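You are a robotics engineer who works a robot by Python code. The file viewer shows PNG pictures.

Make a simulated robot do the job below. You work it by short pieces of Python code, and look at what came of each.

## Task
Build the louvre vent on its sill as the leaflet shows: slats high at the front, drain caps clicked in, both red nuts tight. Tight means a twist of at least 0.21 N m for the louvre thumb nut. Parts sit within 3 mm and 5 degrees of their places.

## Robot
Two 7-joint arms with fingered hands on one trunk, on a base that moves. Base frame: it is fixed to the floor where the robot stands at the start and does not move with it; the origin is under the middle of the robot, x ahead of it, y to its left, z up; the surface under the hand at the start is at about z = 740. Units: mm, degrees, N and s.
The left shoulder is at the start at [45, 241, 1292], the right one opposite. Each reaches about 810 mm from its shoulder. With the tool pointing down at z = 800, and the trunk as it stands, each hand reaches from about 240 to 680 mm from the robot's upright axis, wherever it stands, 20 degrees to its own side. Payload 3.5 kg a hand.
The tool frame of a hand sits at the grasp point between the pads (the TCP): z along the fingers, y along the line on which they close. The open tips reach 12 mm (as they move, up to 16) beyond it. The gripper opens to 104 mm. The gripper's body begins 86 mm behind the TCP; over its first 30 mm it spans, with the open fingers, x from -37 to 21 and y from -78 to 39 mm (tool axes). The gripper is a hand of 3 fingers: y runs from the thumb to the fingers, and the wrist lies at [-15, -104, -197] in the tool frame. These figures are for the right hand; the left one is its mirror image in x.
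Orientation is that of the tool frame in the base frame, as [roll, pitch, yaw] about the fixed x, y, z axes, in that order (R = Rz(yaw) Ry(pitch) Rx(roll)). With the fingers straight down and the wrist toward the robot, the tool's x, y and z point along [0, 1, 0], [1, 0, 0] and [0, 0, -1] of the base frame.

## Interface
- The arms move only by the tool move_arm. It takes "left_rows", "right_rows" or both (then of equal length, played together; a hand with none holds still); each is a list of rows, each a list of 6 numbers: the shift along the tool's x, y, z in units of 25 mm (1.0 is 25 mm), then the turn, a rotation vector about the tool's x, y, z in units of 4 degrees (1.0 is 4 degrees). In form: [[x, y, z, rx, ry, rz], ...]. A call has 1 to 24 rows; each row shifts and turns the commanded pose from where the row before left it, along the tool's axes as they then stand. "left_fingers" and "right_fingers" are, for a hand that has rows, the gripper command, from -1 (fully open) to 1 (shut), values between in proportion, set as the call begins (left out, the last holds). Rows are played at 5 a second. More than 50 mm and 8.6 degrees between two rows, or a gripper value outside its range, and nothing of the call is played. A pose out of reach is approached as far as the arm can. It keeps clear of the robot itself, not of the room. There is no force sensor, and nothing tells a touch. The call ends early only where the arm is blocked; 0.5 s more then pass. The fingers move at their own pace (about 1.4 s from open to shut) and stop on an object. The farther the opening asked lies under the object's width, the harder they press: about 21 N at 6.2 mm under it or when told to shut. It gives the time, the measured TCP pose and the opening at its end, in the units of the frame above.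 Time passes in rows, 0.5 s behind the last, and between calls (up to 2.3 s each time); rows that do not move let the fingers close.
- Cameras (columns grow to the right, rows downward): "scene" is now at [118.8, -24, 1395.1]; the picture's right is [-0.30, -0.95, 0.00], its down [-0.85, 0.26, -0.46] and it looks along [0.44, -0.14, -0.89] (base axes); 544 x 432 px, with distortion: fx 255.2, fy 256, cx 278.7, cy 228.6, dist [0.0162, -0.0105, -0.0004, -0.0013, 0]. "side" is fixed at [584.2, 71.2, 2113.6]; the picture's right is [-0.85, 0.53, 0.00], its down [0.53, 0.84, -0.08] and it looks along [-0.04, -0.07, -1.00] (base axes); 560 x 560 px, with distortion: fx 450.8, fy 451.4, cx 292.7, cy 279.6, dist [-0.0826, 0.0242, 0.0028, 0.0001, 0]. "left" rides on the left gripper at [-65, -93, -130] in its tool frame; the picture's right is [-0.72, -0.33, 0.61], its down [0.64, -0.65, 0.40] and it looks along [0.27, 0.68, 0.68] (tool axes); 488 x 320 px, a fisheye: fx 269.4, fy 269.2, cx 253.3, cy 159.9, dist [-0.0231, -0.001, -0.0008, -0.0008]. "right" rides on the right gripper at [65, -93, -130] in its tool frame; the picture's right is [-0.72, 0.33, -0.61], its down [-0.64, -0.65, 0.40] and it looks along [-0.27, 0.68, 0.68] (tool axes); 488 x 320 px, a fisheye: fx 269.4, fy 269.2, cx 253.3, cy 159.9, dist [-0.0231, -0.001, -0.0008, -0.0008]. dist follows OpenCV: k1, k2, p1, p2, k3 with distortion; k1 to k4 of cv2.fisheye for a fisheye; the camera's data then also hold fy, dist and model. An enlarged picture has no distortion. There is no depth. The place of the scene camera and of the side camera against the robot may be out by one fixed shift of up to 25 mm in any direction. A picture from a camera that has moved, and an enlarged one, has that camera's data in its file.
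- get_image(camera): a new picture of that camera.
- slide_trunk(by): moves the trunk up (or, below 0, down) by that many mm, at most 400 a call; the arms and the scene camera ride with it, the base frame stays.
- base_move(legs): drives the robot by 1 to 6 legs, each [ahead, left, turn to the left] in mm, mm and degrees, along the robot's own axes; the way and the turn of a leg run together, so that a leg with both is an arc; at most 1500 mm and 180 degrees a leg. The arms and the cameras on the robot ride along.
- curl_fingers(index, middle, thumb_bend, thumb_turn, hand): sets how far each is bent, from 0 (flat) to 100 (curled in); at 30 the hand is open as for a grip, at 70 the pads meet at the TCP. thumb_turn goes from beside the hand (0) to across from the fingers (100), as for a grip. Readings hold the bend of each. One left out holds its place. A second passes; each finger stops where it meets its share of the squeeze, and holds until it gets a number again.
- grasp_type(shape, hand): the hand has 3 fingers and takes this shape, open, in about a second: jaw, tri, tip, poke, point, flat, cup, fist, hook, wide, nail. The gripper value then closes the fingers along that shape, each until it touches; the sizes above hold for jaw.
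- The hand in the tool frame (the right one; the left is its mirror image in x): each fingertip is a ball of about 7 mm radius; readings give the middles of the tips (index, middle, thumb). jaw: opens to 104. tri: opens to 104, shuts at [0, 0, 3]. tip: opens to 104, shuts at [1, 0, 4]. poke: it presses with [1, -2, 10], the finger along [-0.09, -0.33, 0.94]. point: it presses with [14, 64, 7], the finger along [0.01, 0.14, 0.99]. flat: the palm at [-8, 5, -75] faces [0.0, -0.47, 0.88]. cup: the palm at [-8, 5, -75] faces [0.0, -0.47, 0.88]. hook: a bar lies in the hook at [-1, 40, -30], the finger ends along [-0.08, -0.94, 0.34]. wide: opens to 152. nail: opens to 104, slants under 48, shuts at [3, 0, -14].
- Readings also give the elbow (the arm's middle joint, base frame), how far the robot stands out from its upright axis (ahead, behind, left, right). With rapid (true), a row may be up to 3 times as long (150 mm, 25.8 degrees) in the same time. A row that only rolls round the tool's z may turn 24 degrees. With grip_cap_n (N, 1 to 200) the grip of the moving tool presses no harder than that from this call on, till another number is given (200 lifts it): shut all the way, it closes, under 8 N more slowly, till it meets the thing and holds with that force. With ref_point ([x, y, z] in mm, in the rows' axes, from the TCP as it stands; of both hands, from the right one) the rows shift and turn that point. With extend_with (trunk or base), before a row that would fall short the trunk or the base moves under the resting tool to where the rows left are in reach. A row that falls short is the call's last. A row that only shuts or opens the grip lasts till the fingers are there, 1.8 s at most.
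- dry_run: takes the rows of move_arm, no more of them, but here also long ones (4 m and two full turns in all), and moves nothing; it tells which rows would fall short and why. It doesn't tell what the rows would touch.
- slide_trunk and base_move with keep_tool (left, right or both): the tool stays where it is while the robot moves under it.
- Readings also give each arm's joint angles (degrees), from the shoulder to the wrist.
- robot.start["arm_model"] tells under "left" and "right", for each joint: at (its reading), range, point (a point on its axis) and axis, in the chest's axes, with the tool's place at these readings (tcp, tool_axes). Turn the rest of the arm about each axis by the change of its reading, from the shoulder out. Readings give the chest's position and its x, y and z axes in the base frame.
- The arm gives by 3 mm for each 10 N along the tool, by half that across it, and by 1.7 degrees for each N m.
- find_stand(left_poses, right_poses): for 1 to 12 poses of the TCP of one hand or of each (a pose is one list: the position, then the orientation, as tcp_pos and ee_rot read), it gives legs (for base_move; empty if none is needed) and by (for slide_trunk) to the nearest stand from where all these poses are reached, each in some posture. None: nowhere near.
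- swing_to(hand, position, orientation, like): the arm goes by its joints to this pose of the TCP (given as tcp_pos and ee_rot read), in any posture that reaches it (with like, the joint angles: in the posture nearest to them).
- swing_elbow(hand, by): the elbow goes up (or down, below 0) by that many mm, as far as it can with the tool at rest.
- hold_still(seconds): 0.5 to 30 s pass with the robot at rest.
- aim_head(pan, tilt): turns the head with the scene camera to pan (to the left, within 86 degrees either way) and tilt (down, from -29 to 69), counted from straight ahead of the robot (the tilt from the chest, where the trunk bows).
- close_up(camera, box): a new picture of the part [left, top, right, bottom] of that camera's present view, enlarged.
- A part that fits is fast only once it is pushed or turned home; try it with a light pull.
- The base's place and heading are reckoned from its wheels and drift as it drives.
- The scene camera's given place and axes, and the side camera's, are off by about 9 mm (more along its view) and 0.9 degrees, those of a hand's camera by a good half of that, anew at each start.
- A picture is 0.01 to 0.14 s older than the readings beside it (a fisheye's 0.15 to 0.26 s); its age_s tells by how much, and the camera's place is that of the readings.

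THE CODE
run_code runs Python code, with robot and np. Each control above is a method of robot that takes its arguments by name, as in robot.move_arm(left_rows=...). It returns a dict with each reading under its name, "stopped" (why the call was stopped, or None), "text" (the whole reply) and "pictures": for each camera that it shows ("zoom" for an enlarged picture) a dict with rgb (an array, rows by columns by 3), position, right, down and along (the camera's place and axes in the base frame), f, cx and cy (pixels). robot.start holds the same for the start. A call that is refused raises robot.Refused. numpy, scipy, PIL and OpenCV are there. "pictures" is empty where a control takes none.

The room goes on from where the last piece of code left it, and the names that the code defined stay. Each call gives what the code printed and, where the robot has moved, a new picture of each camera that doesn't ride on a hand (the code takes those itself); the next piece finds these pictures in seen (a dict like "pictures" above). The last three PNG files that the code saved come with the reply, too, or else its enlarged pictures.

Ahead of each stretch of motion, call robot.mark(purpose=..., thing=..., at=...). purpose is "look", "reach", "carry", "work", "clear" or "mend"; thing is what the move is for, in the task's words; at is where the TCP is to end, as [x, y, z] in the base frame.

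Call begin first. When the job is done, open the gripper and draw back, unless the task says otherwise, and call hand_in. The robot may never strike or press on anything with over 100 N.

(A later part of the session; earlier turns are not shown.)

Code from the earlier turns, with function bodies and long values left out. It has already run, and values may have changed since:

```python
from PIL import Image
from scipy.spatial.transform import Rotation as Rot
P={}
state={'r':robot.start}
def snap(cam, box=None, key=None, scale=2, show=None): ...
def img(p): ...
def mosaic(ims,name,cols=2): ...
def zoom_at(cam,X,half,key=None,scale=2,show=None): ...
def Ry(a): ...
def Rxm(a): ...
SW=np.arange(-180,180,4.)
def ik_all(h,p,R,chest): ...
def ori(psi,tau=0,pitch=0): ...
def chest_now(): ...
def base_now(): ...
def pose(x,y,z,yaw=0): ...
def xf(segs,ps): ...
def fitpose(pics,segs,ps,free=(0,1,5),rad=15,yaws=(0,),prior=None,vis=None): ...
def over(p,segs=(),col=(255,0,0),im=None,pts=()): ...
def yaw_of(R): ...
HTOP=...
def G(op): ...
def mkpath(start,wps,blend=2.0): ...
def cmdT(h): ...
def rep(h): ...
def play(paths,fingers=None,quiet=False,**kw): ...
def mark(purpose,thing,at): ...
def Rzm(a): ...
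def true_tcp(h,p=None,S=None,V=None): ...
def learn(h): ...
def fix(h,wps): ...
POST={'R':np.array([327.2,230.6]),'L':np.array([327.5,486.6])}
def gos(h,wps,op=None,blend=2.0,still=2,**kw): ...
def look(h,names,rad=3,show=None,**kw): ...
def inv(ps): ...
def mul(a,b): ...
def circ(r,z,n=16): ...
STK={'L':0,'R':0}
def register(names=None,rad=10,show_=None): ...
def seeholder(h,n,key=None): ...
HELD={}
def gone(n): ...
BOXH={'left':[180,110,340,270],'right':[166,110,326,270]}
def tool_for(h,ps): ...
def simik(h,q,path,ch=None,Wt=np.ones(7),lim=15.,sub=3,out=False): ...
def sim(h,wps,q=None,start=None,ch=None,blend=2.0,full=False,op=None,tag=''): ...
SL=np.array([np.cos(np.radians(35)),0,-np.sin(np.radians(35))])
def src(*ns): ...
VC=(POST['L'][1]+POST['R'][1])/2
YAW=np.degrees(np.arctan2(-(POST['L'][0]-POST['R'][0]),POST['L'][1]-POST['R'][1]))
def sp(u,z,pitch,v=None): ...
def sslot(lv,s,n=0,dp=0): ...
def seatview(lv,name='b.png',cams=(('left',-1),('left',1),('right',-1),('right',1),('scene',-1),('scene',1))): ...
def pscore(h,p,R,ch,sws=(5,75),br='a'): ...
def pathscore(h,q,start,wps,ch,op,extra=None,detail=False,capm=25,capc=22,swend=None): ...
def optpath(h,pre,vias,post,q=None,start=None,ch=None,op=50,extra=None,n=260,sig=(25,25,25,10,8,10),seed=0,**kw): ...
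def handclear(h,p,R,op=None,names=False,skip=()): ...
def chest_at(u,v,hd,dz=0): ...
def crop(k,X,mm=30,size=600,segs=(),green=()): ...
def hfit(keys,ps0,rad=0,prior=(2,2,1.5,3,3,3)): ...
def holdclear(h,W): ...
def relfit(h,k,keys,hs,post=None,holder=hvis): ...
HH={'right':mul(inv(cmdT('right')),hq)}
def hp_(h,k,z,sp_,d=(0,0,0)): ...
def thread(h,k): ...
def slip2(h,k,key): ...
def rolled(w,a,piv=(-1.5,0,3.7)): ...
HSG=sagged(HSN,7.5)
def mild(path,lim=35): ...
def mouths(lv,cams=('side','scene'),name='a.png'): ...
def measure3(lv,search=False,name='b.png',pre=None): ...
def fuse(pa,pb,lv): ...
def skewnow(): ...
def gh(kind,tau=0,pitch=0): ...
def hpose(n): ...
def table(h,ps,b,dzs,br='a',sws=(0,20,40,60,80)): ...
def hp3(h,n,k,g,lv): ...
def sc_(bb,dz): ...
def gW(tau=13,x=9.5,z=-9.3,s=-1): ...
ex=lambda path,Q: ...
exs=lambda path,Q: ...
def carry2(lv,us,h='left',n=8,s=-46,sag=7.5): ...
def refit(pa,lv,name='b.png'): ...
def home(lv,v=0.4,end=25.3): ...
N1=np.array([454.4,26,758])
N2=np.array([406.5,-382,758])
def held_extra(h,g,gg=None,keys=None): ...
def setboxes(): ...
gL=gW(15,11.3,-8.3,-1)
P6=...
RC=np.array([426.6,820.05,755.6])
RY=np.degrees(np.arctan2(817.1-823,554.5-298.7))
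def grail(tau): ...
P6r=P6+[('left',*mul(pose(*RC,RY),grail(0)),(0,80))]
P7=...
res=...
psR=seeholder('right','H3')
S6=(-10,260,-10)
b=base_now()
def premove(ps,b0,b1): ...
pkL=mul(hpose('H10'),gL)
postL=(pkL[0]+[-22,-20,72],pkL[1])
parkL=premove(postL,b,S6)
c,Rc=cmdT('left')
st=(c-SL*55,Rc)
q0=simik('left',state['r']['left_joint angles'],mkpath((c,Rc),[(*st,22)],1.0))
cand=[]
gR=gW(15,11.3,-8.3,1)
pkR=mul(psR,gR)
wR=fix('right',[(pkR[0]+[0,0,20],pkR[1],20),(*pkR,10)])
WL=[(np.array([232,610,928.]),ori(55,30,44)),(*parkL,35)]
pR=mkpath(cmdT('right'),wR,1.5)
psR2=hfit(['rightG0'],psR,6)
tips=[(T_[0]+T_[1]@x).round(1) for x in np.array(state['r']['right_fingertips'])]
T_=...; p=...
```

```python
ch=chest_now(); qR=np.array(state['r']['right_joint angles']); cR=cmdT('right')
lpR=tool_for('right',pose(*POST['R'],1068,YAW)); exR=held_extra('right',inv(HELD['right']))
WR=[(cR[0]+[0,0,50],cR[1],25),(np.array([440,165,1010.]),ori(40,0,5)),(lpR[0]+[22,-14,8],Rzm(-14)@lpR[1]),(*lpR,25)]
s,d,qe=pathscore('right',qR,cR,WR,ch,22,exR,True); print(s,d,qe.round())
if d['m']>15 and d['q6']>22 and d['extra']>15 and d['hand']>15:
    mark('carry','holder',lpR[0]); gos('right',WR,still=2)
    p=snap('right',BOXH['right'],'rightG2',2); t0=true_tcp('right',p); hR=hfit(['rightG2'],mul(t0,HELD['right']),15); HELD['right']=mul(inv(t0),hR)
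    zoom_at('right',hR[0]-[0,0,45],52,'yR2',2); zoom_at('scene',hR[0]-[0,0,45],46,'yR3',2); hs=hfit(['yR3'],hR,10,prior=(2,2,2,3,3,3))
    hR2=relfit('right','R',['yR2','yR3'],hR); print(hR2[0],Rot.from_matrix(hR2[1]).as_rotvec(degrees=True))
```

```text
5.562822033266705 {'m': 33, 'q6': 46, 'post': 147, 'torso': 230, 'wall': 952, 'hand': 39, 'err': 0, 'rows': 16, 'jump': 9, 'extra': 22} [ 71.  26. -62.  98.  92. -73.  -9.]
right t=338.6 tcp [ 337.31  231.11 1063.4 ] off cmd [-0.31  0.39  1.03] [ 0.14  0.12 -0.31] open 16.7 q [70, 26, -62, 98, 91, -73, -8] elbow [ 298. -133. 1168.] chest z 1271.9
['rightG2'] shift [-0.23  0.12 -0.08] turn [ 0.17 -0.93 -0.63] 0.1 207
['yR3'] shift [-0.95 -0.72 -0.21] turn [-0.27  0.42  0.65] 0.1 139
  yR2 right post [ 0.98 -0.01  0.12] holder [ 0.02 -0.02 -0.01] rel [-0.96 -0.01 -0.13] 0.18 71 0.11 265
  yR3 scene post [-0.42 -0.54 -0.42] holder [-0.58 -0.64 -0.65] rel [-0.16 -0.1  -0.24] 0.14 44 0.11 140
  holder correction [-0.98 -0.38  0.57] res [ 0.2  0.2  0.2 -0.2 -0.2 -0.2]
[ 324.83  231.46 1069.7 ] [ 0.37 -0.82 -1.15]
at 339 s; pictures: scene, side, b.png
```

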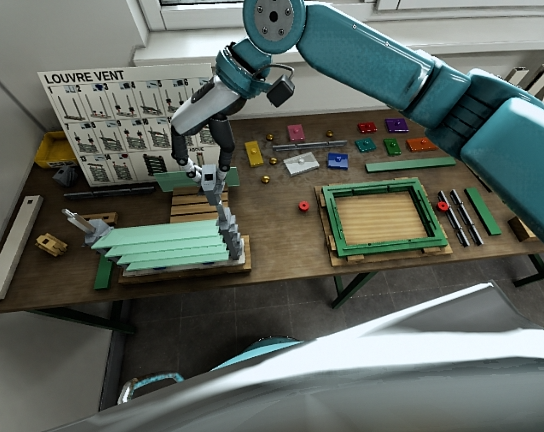

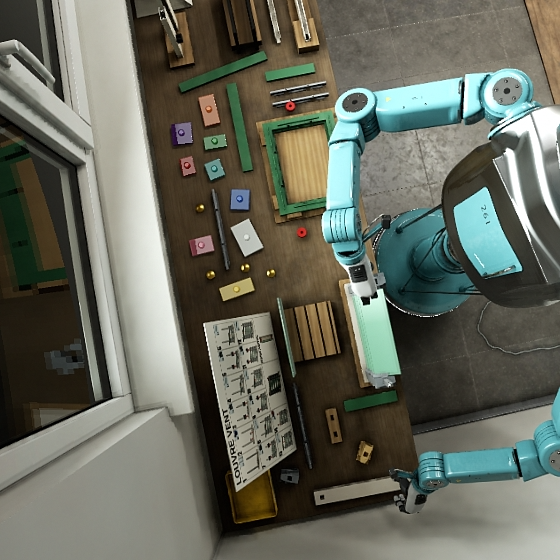

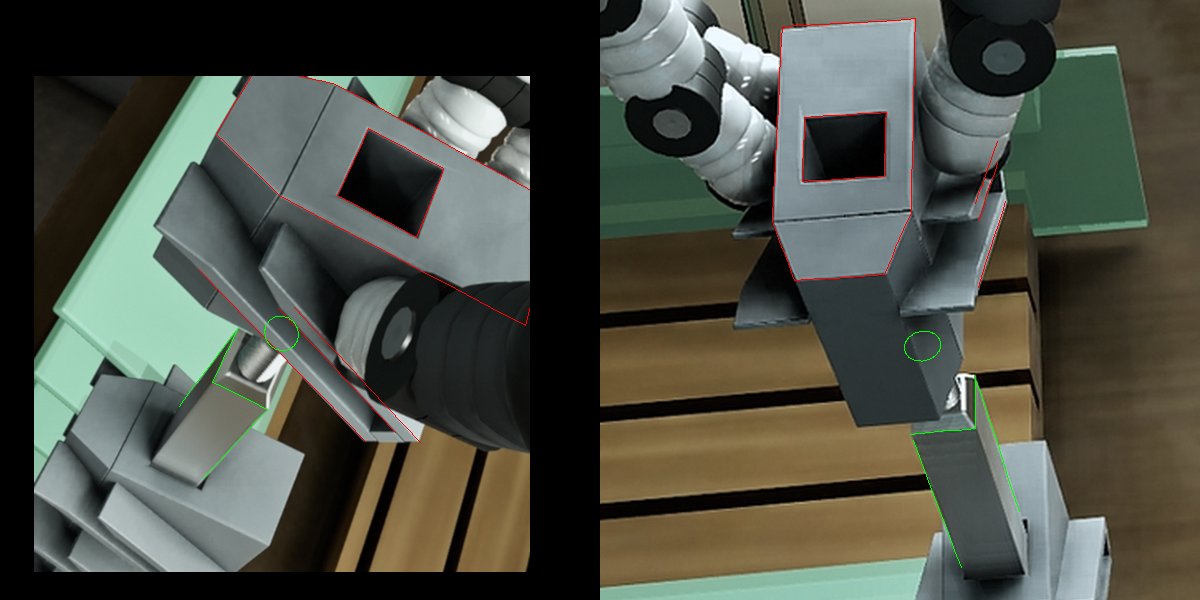

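```python
HH['right']=mul(inv(cmdT('right')),hR2)
mark('carry','holder',hp_('right','R',937.4,1)[0])
gos('right',thread('right','R'),still=1,blend=1.5); sR,okR=slip2('right','R','rightP')
if okR:
    gos('right',[hp_('right','R',947,16),hp_('right','R',937.4,4)],still=1,blend=1.5); sR,okR=slip2('right','R','rightP')
zoom_at('scene',(*POST['R'],960),46,'x1',2)
mosaic([over('rightP',xf(HTOP,sR)).resize((700,700)),crop('x1',np.r_[POST['R'],960],60,700)],'a.png',2)
# nut model, and N2 from the two fixed cameras
def decagon(r,z,a0=0): 
    V=[np.array([r*np.cos(np.radians(a0+36*i)),r*np.sin(np.radians(a0+36*i)),z]) for i in range(11)]; return list(zip(V[:-1],V[1:]))
NTOP=decagon(15.3,0)+circ(4.4,0)
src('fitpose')
```

```text
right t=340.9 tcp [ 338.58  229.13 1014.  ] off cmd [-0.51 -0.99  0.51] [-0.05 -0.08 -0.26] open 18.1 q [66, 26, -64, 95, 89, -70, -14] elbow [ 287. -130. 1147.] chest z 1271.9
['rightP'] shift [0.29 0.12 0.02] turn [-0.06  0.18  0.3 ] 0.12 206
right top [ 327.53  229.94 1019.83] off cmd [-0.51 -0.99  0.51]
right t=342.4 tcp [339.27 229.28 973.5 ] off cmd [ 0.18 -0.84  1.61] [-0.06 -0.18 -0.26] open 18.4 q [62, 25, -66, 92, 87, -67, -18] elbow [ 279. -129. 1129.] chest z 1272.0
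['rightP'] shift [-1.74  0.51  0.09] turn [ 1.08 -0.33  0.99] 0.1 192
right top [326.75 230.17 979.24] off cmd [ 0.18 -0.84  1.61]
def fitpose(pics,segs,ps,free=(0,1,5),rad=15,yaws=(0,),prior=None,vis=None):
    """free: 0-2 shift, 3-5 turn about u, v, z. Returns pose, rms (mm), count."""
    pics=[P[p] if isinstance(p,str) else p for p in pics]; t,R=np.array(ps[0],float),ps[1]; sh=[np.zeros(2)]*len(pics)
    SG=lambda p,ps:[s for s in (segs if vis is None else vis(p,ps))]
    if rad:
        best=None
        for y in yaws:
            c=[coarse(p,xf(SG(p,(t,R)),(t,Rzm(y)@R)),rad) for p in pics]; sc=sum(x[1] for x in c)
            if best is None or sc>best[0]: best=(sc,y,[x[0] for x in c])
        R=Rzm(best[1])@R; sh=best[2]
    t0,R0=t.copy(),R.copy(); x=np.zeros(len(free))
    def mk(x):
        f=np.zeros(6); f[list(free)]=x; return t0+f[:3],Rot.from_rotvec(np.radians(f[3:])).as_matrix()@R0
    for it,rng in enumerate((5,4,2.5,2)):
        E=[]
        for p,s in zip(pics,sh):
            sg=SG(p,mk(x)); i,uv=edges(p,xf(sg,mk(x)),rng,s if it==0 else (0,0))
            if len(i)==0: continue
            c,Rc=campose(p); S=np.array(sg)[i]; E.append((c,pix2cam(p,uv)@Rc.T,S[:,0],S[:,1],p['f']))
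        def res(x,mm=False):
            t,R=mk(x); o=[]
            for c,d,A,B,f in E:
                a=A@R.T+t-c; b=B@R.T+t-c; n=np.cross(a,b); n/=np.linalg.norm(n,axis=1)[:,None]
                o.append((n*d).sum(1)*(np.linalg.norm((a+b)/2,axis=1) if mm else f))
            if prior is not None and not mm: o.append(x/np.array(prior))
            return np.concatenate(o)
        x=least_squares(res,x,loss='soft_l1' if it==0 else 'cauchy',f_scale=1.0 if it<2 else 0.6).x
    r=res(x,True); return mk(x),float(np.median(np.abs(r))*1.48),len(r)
at 343 s; pictures: scene, side, a.png
```

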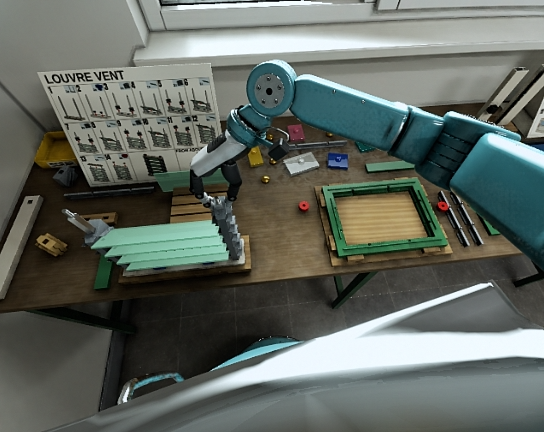

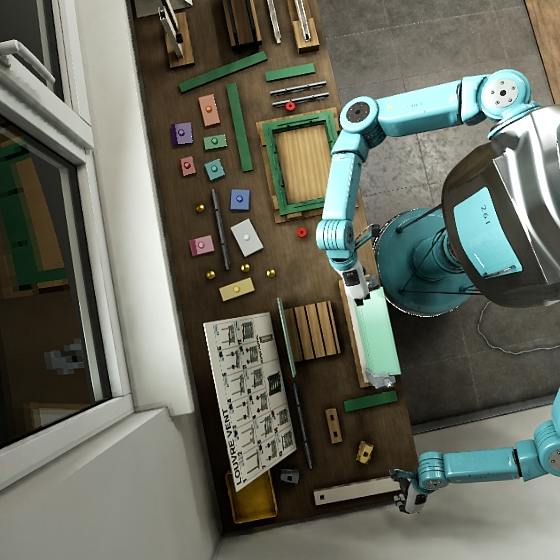

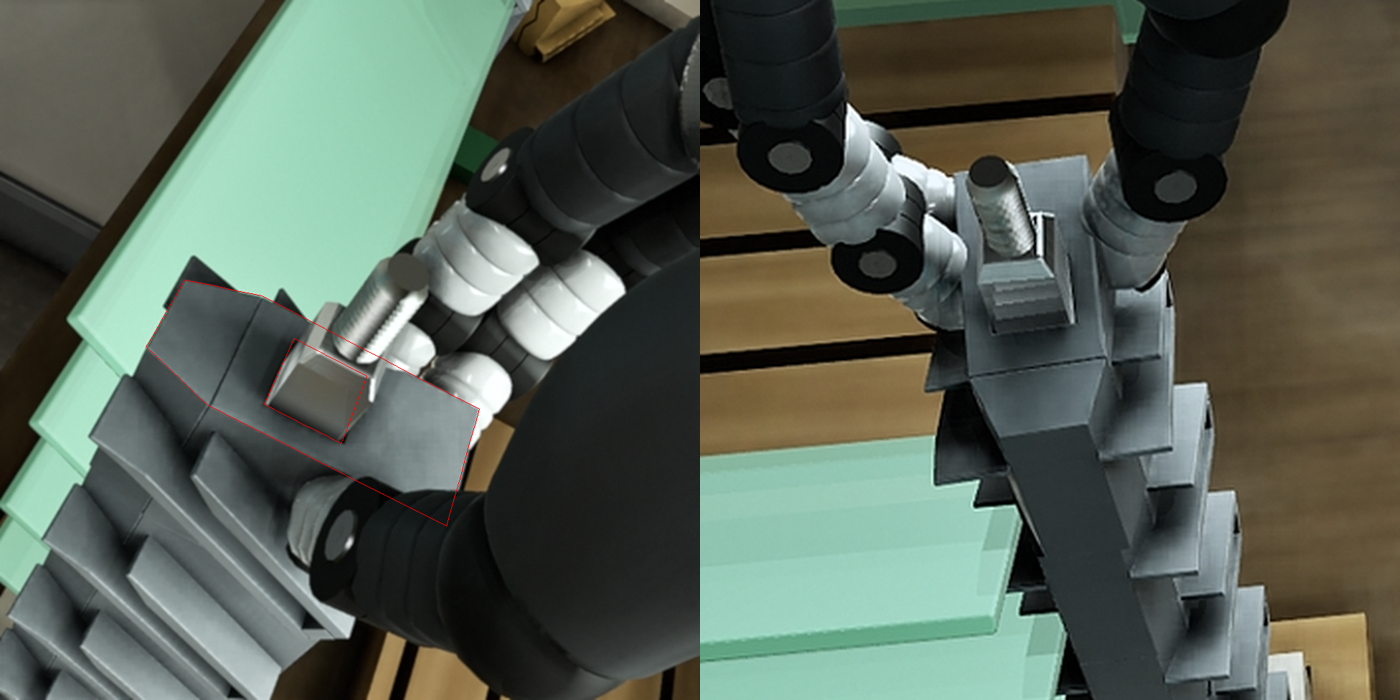

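```python
STK['R']=5; setboxes()
register(['bFR','sgNR','bNR','sgNL','Ht','rN','H10'])
zoom_at('scene',N2-[0,0,8],46,'n2d',2); zoom_at('side',N2-[0,0,8],47,'n2e',2); zoom_at('scene',N1-[0,0,8],46,'n1d',2); zoom_at('side',N1-[0,0,8],47,'n1e',2)
for nm,X,ks in (('N2',N2,['n2d','n2e']),('N1',N1,['n1d','n1e'])):
    for r in (14.6,15,15.4,15.8):
        ps,e,c=fitpose(ks,decagon(r,0)+circ(4.4,0),pose(*X,0),free=(0,1,2,5),rad=12,yaws=range(0,36,4)); print(nm,r,ps[0],round(yaw_of(ps[1]),1),round(e,3),c)
    if nm=='N2': pN2=fitpose(ks,NTOP,pose(*X,0),free=(0,1,2,5),rad=12,yaws=range(0,36,4))[0]
    else: pN1=fitpose(ks,NTOP,pose(*X,0),free=(0,1,2,5),rad=12,yaws=range(0,36,4))[0]
mosaic([crop(k,ps[0]-[0,0,5],32,600,segs=xf(NTOP,ps),green=xf(decagon(15.3,-12),ps)) for k,ps in (('n2d',pN2),('n2e',pN2),('n2a',pN2),('n1d',pN1),('n1e',pN1),('n2b',pN2))],'a.png',3)
```

```text
scene {'bFR': ([-0.8, -0.5], np.float64(18.2), 'ok'), 'sgNR': ([-1.2, -0.7], np.float64(12.8), 'ok'), 'bNR': ([-0.4, -0.6], np.float64(17.2), 'ok')}
scene {'sgNL': ([0.6, 0.1], np.float64(16.4), 'ok'), 'Ht': ([0.6, -0.9], np.float64(10.1), 'ok'), 'H10': ([0.2, -0.0], np.float64(5.9), 'BAD')}
stand 5 [0.07 0.99 0.31]
('scene', 342.4) [ 0.    0.    0.12  0.03 -0.05  0.  ]
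rms 0.3 []
base [-72.72 158.3   10.16]
N2 14.6 [ 407.77 -381.23  759.54] 3.7 0.423 58
N2 15 [ 407.75 -381.33  759.42] -0.2 0.26 58
N2 15.4 [ 407.91 -381.78  758.98] -0.9 0.391 59
N2 15.8 [ 408.25 -383.29  757.38] 10.8 0.501 46
N1 14.6 [454.64  26.56 758.78] 1.8 0.274 60
N1 15 [454.7   26.34 758.55] 3.7 0.191 60
N1 15.4 [454.7   26.37 758.4 ] -1.5 0.763 60
N1 15.8 [454.96  25.19 757.17] 1.5 0.307 35
at 345 s; pictures: a.png
```

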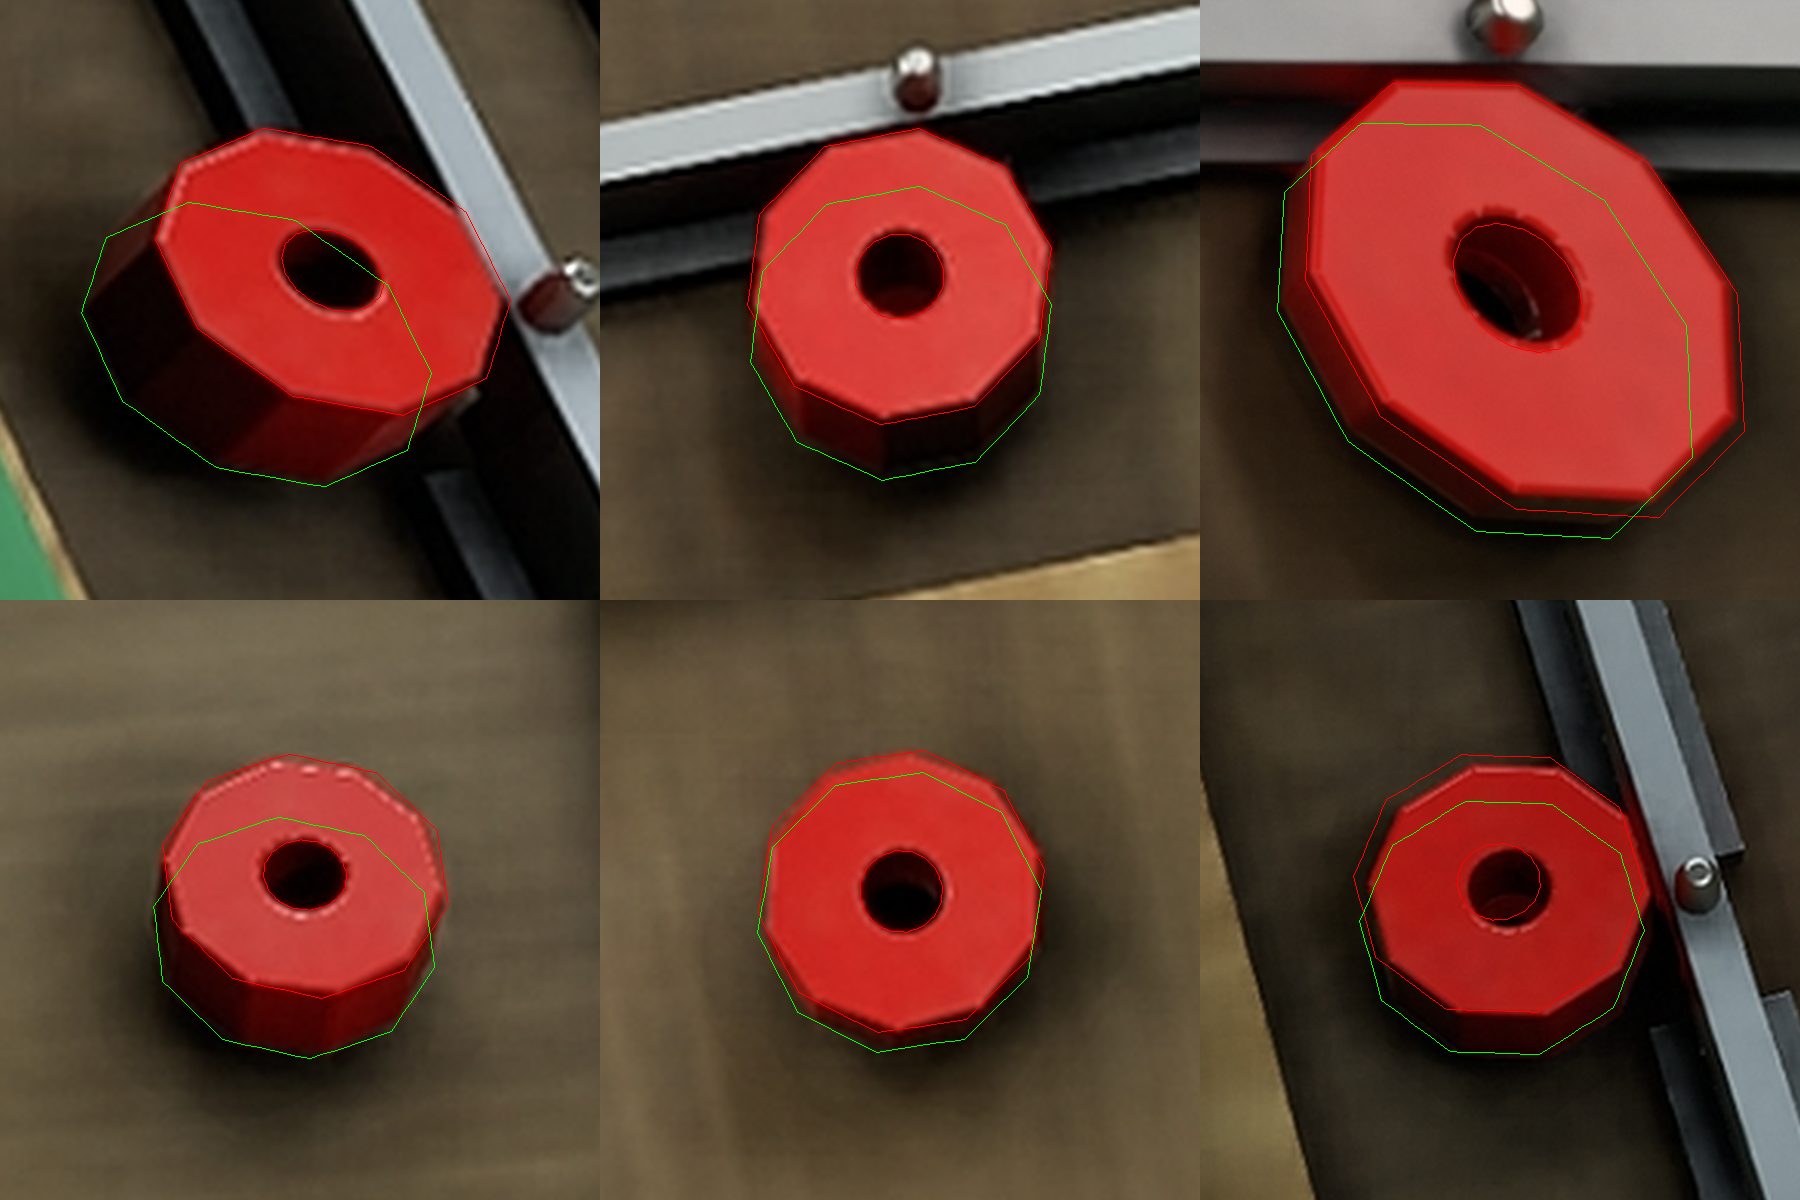

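```python
NTOP=decagon(15.0,0)+circ(4.4,0)
def gnut(h,psi,dz=-6.3):
    R=ori(psi); s=1 if h=='right' else -1; return np.array([0,0,dz])-R@[-2.2*s,-0.6,3.5],R
pN2=(np.array([407.8,-381.4,758.6]),Rzm(-0.5))
g=gnut('right',8); pkN=(pN2[0]+g[0],g[1]); preN=(pkN[0]+[0,0,45],pkN[1])
cR=cmdT('right'); qR=np.array(state['r']['right_joint angles']); ch=chest_now()
oR=(cR[0]+[38,-4,16],cR[1])
WR=[(*oR,20),(np.array([405,60,965.]),ori(62,0,5)),(np.array([408,-300,865.]),ori(15,0,0)),(*preN,35)]
qe=sim('right',WR,op=42); print(pathscore('right',qR,cR,WR,ch,42,None,True)); sim('right',[pkN],q=qe,op=42)
```

```text
right 19 rows; margin 28 (j4) min|q6| 12 err 0.0 {'postR': 15, 'louvre': 11, 'stackR': -1, 'frame': 18} q [16, 76, -52, 64, 135, -16, -53] elbow [ 105. -346. 1182.]
(np.float64(66.6113455571497), {'m': 28, 'q6': 12, 'post': 153, 'torso': 256, 'wall': 944, 'hand': -1, 'err': 0, 'rows': 19, 'jump': 18}, array([ 16.24,  76.3 , -52.34,  64.36, 135.6 , -16.12, -53.71]))
 right 3 rows; margin 28 (j5) min|q6| 17 err 0.0 {'frame': 9} q [16, 66, -47, 52, 136, -20, -63] elbow [ 112. -324. 1136.]
at 345 s; pictures: none, as the robot has not moved
```

```python
qR1=simik('right',qR,mkpath(cR,[(*oR,20)])); state['skip']=['frame']; cand=[]
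for sd,v in enumerate(([(420,60,940,40,10,5),(410,-250,870,15,-10,0)],[(430,100,900,20,20,-10),(420,-200,860,30,0,10)],[(420,-100,900,70,10,10)])):
    W,qe=optpath('right',[],v,[(preN[0]+[0,25,35],preN[1]),(*preN,35)],q=qR1,start=oR,ch=ch,op=42,n=260,seed=sd,extra=lambda p,Q:min(22,abs(Q[-1][0][5])-16,min(x[0][2] for x in p[:-3])-815,22-2*mild(p,45))); cand.append(W)
state['skip']=[]
```

```text
right score 11.6 {'m': 32, 'q6': 34, 'post': 171, 'torso': 205, 'wall': 935, 'hand': 19, 'err': 0, 'rows': 28, 'jump': 16, 'extra': 22} vias [[620, 167, 1048, 20, -3, 47], [374, -222, 894, -3, -11, -27]] q [-5, 56, 5, 64, 84, -38, -37] 124
right score 16.7 {'m': 27, 'q6': 25, 'post': 153, 'torso': 76, 'wall': 914, 'hand': 14, 'err': 0, 'rows': 30, 'jump': 14, 'extra': 21} vias [[448, 144, 925, -8, -33, 38], [443, -111, 865, 13, 2, -31]] q [-5, 55, 6, 64, 82, -39, -37] 131
right score 35.0 {'m': 36, 'q6': 14, 'post': 188, 'torso': 268, 'wall': 946, 'hand': 18, 'err': 0, 'rows': 23, 'jump': 10, 'extra': 8} vias [[497, 79, 1123, 41, -30, 46]] q [-1, 69, -21, 64, 108, -24, -39] 149
at 345 s; pictures: none, as the robot has not moved
```

```python
mid=(np.array([408,-70,895.]),ori(42)); W1=[(*oR,20),(np.array([400,150,975.]),ori(75,-8)),(*mid,40)]
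qm=sim('right',W1,op=42); s=ik_all('right',*mid,ch); el0=simik('right',qR,mkpath(cR,W1),out=True)[-1][2]
W2=[(preN[0]+[0,45,40],ori(14)),(*preN,35)]
for sw in (0,12,24,36):
    i=np.argmin(abs(SW-sw)); print(sw,s['qa'][i].round(),s['el'][i].round(),'drop',round(s['el'][i][2]-el0[2])); sim('right',W2+[pkN],q=s['qa'][i],op=42)
```

```text
right 12 rows; margin 33 (j4) min|q6| 37 err 0.0 {'postR': 15, 'louvre': 11, 'stackR': -1} q [38, 72, -60, 111, 60, -37, 10] elbow [ 145. -330. 1181.]
0 [ 10.  10.  19. 111.  35. -92. -40.] [  86. -121.  979.] drop -202
 right 11 rows; margin 23 (j6) min|q6| 60 err 0.0 {'frame': 9} q [15, 29, 46, 52, 44, -60, -63] elbow [ 114. -218. 1024.]
12 [  8.  19.  13. 111.  42. -86. -32.] [  80. -166.  990.] drop -191
 right 11 rows; margin 29 (j6) min|q6| 57 err 0.0 {'frame': 9} q [12, 32, 38, 52, 52, -57, -59] elbow [ 103. -233. 1030.]
24 [  6.  29.   6. 111.  47. -79. -25.] [  80. -209. 1008.] drop -173
 right 11 rows; margin 34 (j4) min|q6| 52 err 0.0 {'frame': 9} q [8, 36, 29, 52, 60, -52, -55] elbow [  93. -249. 1038.]
36 [  5.  38.  -1. 111.  51. -71. -18.] [  84. -247. 1034.] drop -147
 right 11 rows; margin 34 (j4) min|q6| 47 err 0.0 {'frame': 9} q [6, 41, 20, 52, 69, -47, -52] elbow [  86. -266. 1050.]
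at 345 s; pictures: none, as the robot has not moved
```

```python
mark('clear','holder',oR[0])
play({'right':[cR]*2+mkpath(cR,W1)},{'right':G(42)})
mark('reach','red nut',pkN[0])
r=robot.swing_elbow(hand='right',by=-145); state['r']=r; rep('right')
gos('right',W2,still=2); state['op']=42
zoom_at('right',pN2[0]-[0,0,5],55,'rN',2)
ps,e,c=fitpose(['rN'],NTOP,pN2,free=(0,1,5),rad=25,yaws=(-3,0,3)); print(ps[0]-pN2[0],yaw_of(ps[1]),e,c); pN2h=ps; learn('right')
g=gnut('right',8); tips=[pN2h[0]+g[0]+g[1]@x for x in np.array(state['r']['right_fingertips'])]
zoom_at('right',pN2[0]-[0,0,5],80,'rN2',2)
over('rN2',xf(NTOP,ps)+sum([xf(circ(8,0),pose(*t,0)) for t in tips],[])).resize((900,900)).save('a.png')
MO=mouths(5,name='b.png')
```

```text
right t=349.6 tcp [405.57 -70.72 894.7 ] off cmd [-2.43 -0.72 -0.3 ] [-0.07  0.07 -0.44] open 41.3 q [39, 72, -60, 112, 59, -37, 12] elbow [ 145. -329. 1184.] chest z 1272.0
right t=351.4 tcp [405.41 -70.88 894.8 ] off cmd [-2.59 -0.88 -0.2 ] [ 0.21 -0.08 -0.24] open 41.3 q [5, 40, -2, 112, 52, -70, -16] elbow [  84. -253. 1036.] chest z 1271.3
right t=353.9 tcp [ 405.55 -379.92  801.5 ] off cmd [-2.54 -0.78  0.7 ] [ 0.09  0.11 -0.04] open 41.3 q [-2, 45, 22, 65, 68, -50, -40] elbow [  62. -288. 1062.] chest z 1270.9
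[-1.09 -0.76  0.  ] -0.158055156825126 0.0671592001816911 107
right true-cmd [-2.4  -0.17  0.89] [ 0.11  0.05 -0.08]
R side off [-0.53  0.56] yaw 0.8 taper end v -116.5 0.15 62
R scene off [-1.14 -0.29] yaw 1.1 taper end v -117.5 0.11 70
L side off [-0.83 -1.39] yaw -7.0 taper end v 117.4 0.16 29
L scene off [-1.45 -1.11] yaw -7.3 taper end v 117.8 0.21 10
at 354 s; pictures: scene, side, a.png, b.png
```

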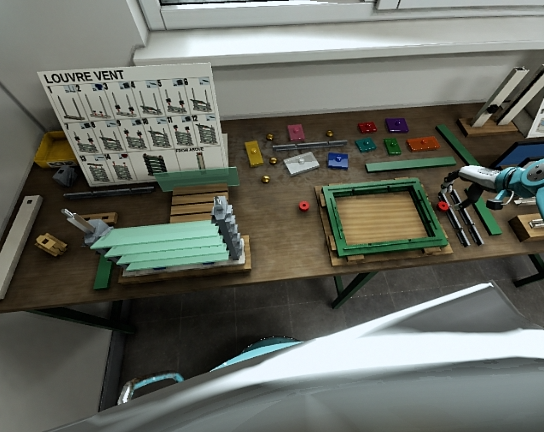

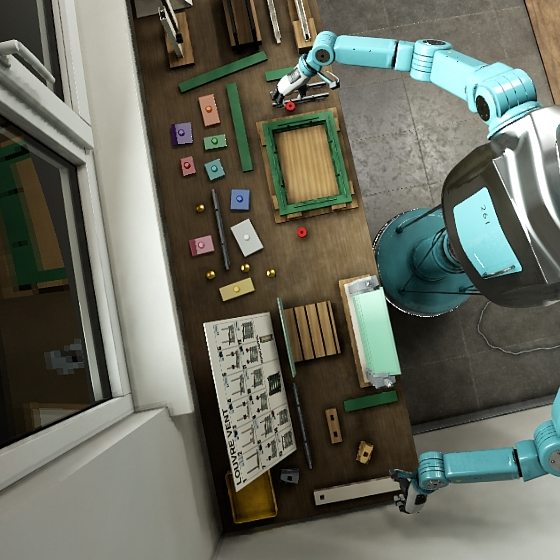

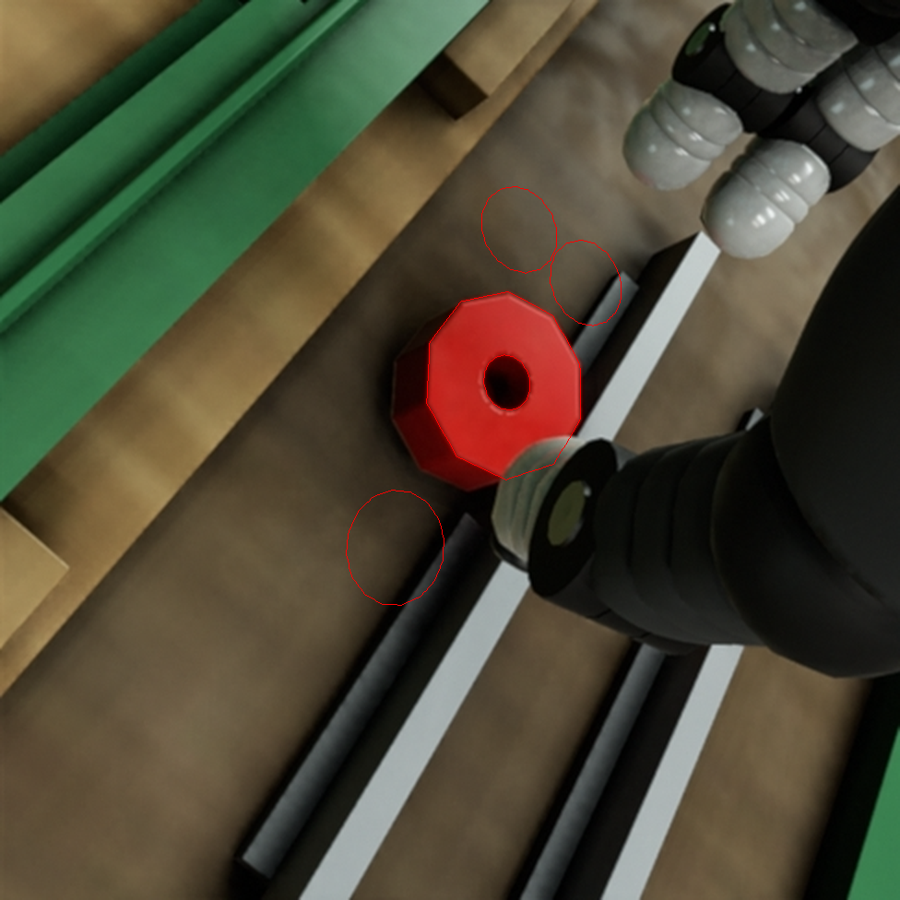

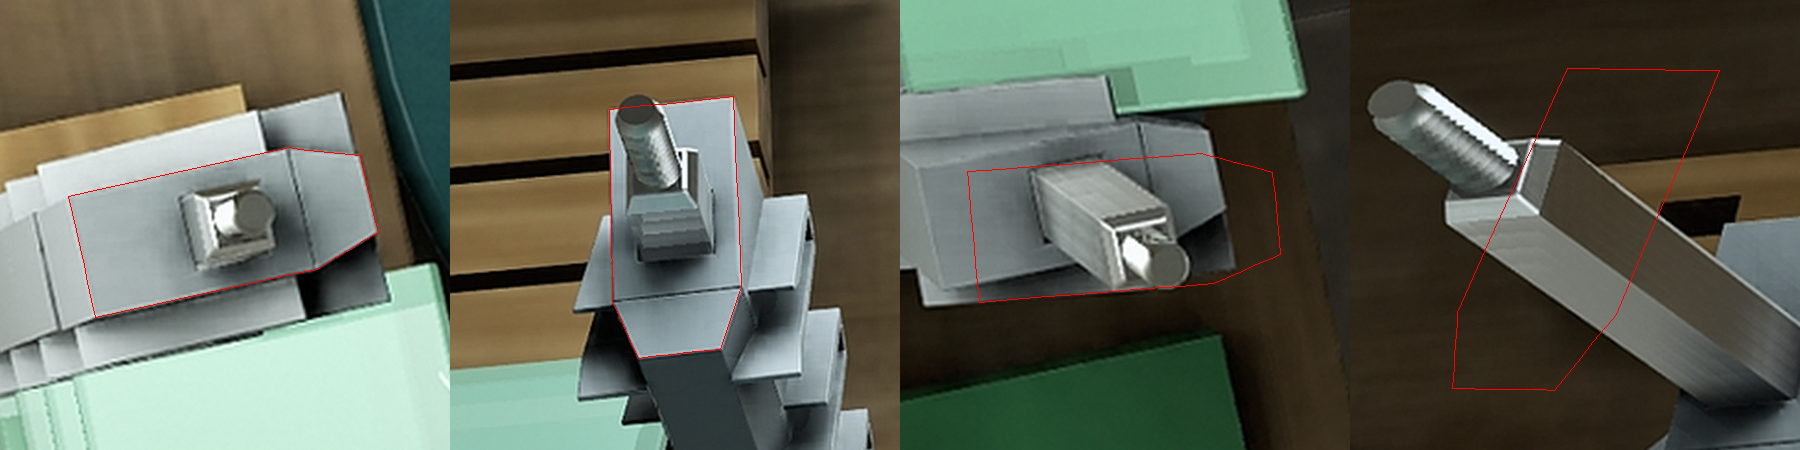

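```python
ps,e,c=fitpose(['rN'],NTOP,pN2h,free=(0,1,2,5),rad=0); print(ps[0]-pN2h[0],e)
g=gnut('right',8,-6.0); pkN=(pN2h[0]+g[0],g[1])
gos('right',fix('right',[(pkN[0]+[0,0,18],pkN[1],16),(*pkN,8)]),still=1,blend=1.5)
BOXN={'right':None}
def seenut(h,ps0,key,free=(0,1,2,5),rad=8,yaws=(0,),prior=None):
    p=zoom_at(h,ps0[0]-[0,0,5],62,key,2); ps,e,c=fitpose([key],NTOP,ps0,free=free,rad=rad,yaws=yaws,prior=prior); t=true_tcp(h,p)
    print(h,'nut',ps[0],'moved',ps[0]-ps0[0],np.degrees(Rot.from_matrix(ps[1]@ps0[1].T).as_rotvec()),round(e,2),c,'tips',[(t[0]+t[1]@x-ps[0]).round(1) for x in np.array(state['r'][h+'_fingertips'])]); return ps,t
ps,t=seenut('right',pN2h,'rN')
over('rN',xf(NTOP,ps)).resize((700,700)).save('a.png')
```

```text
[ 0.24 -0.12 -0.42] 0.07381476141027511
right t=355.4 tcp [ 406.42 -379.38  756.2 ] off cmd [-2.99  0.35  0.99] [ 0.19  0.17 -0.12] open 41.3 q [5, 42, 18, 52, 71, -46, -51] elbow [  84. -270. 1053.] chest z 1270.9
right nut [ 406.2  -382.24  757.44] moved [-0.51 -0.08 -1.16] [ 0.    0.   -0.55] 0.06 114 tips [array([26.9, 12.9, -5.2]), array([29.5, -3.4, -6. ]), array([-29. ,  -1.2,  -4.7])]
at 355 s; pictures: scene, side, a.png
```

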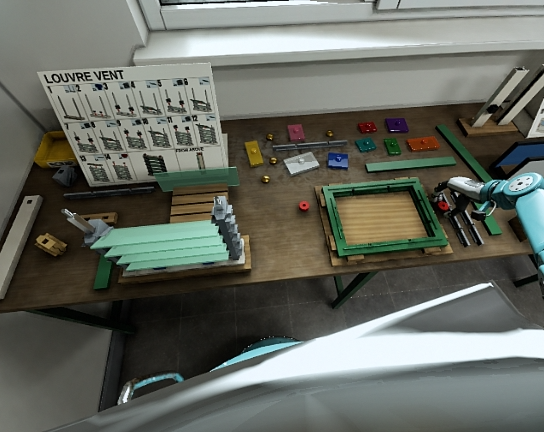

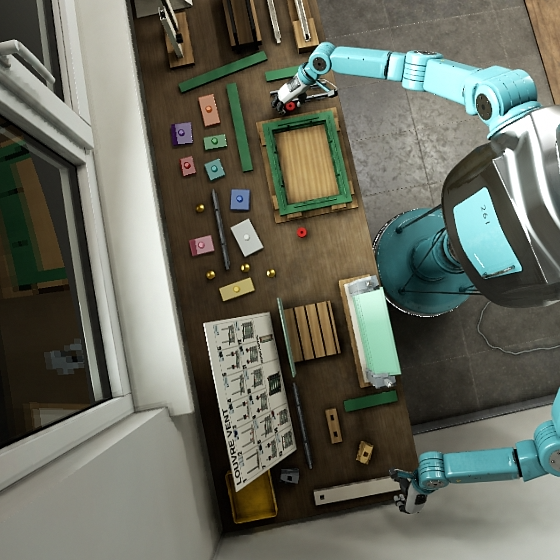

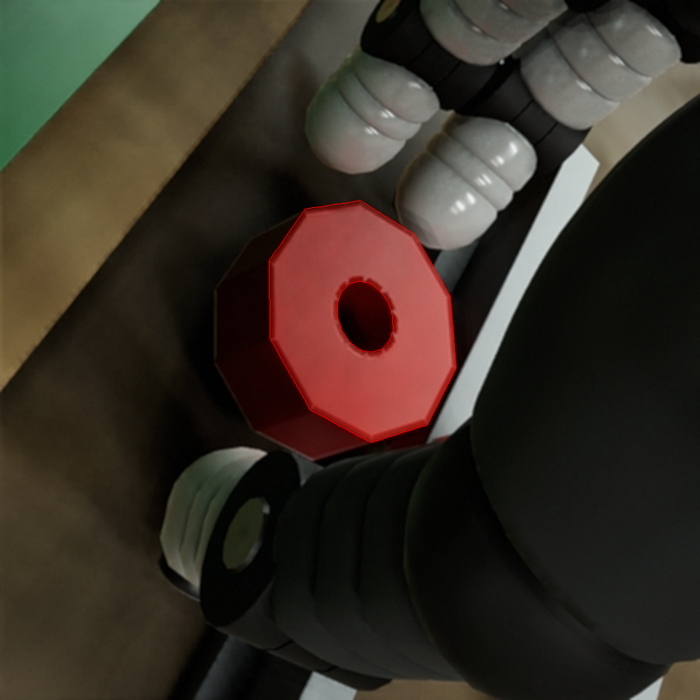

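```python
c=cmdT('right'); c2=(c[0]+[0,-0.3,-0.7],c[1])
play({'right':[c2]},{'right':1.0},grip_cap_n=11,quiet=True) if False else None
play({'right':[c2]*1+[c2]*4},{'right':1.0},grip_cap_n=11)
ps1,t=seenut('right',ps,'rN',yaws=(-9,-4,0,4,9)); HELD['right']=mul(inv(t),ps1)
if 22<state['r']['right_opening']<31:
    mark('carry','red nut',(354,-70,1000))
    gos('right',[(c2[0]+[0,1,14],c2[1],8),(c2[0]+[0,6,45],c2[1],20)],still=1,blend=1.5)
    ps2,t=seenut('right',mul(true_tcp('right'),HELD['right']),'rN2',free=(0,1,2,3,4,5),prior=(2,2,2,3,3,5),yaws=(-6,0,6)); HELD['right']=mul(inv(t),ps2); print(HELD['right'][0])
    mosaic([over('rN',xf(NTOP,ps1)).resize((700,700)),over('rN2',xf(NTOP+decagon(15,-12),ps2)).resize((700,700))],'a.png',2)
```

```text
right t=357.2 tcp [ 406.39 -379.6   756.  ] off cmd [-3.01  0.43  1.49] [ 0.19  0.17 -0.12] open 20.1 q [5, 42, 19, 52, 71, -46, -52] elbow [  84. -270. 1053.] chest z 1270.9
right nut [ 409.83 -386.1   752.44] moved [ 3.62 -3.86 -5.  ] [ 0.    0.   -6.21] 0.16 90 tips [array([ 9.5, 15.3, -0.7]), array([13.5, -1.7, -0.7]), array([-24.4,   5.2,   0.5])]
at 357 s; pictures: scene, side, 1905_zoom.png
```

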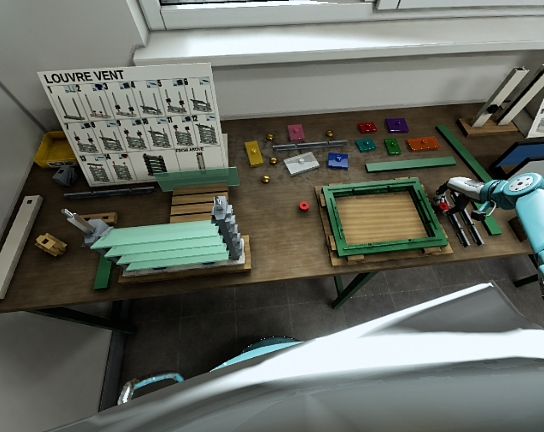

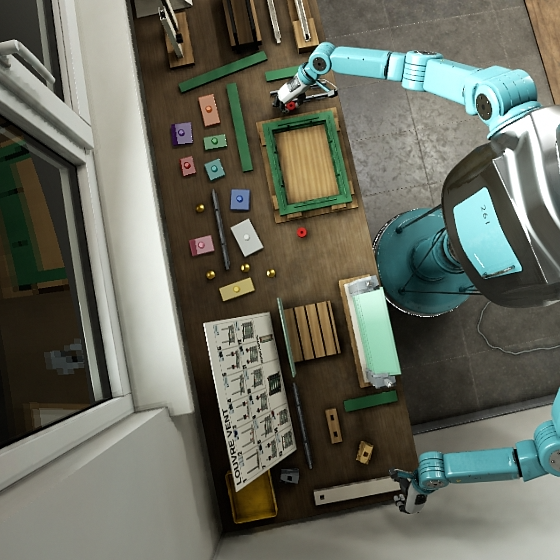

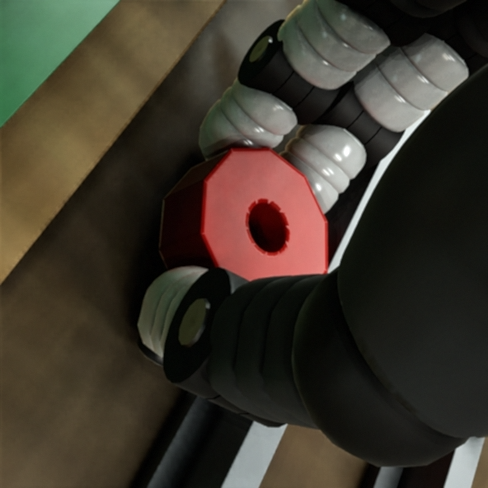

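```python
print(state['r']['right_fingertips'],state['r']['right_bend'])
zoom_at('side',ps[0],47,'n2e',2); zoom_at('scene',ps[0],46,'n2d',2)
best=[]
for rx in (-15,0,15):
    for ry in (-15,0,15):
        for yz in (-12,0,12):
            p0=(ps[0],Rxm(rx)@Ry(ry)@Rzm(yz)@ps[1]); q,e,c=fitpose(['rN'],NTOP,p0,free=(0,1,2,3,4,5),rad=25,prior=(3,3,3,15,15,15)); best.append((e/c,e,c,q))
best.sort(key=lambda x:x[0])
for _,e,c,q in best[:4]: print(round(e,3),c,q[0]-ps[0],Rot.from_matrix(q[1]).as_rotvec(degrees=True))
q=best[0][3]; t=true_tcp('right',P['rN']); print([(q[1].T@(t[0]+t[1]@x-q[0])).round(1) for x in np.array(state['r']['right_fingertips'])])
mosaic([over('rN',xf(NTOP+decagon(15,-12),q)).resize((900,900),Image.LANCZOS),img('rN').resize((900,900),Image.LANCZOS),crop('n2e',ps[0],40,900,segs=xf(NTOP,q)),crop('n2d',ps[0],40,900,segs=xf(NTOP,q))],'a.png',2)
```

```text
[[6.7, 14.2, 3.9], [-10.7, 15.9, 3.8], [1.4, -20.7, 2.6]] [64.0, 63.0, 60.0, 100.0]
0.077 94 [ 0.8  -2.58 -1.59] [ 0.29  2.15 -7.03]
0.085 91 [ 0.85 -2.6  -1.67] [ 0.28  2.17 -7.16]
0.098 80 [ 0.3  -2.04 -0.71] [ 6.15 -5.7   0.42]
0.084 66 [  9.54  -6.09 -12.7 ] [ 4.64 -3.51 -2.36]
[array([10.6, 15.4, -3.8]), array([16.8, -1. , -3.5]), array([-21.7,   1.3,  -3.7])]
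at 357 s; pictures: a.png
```

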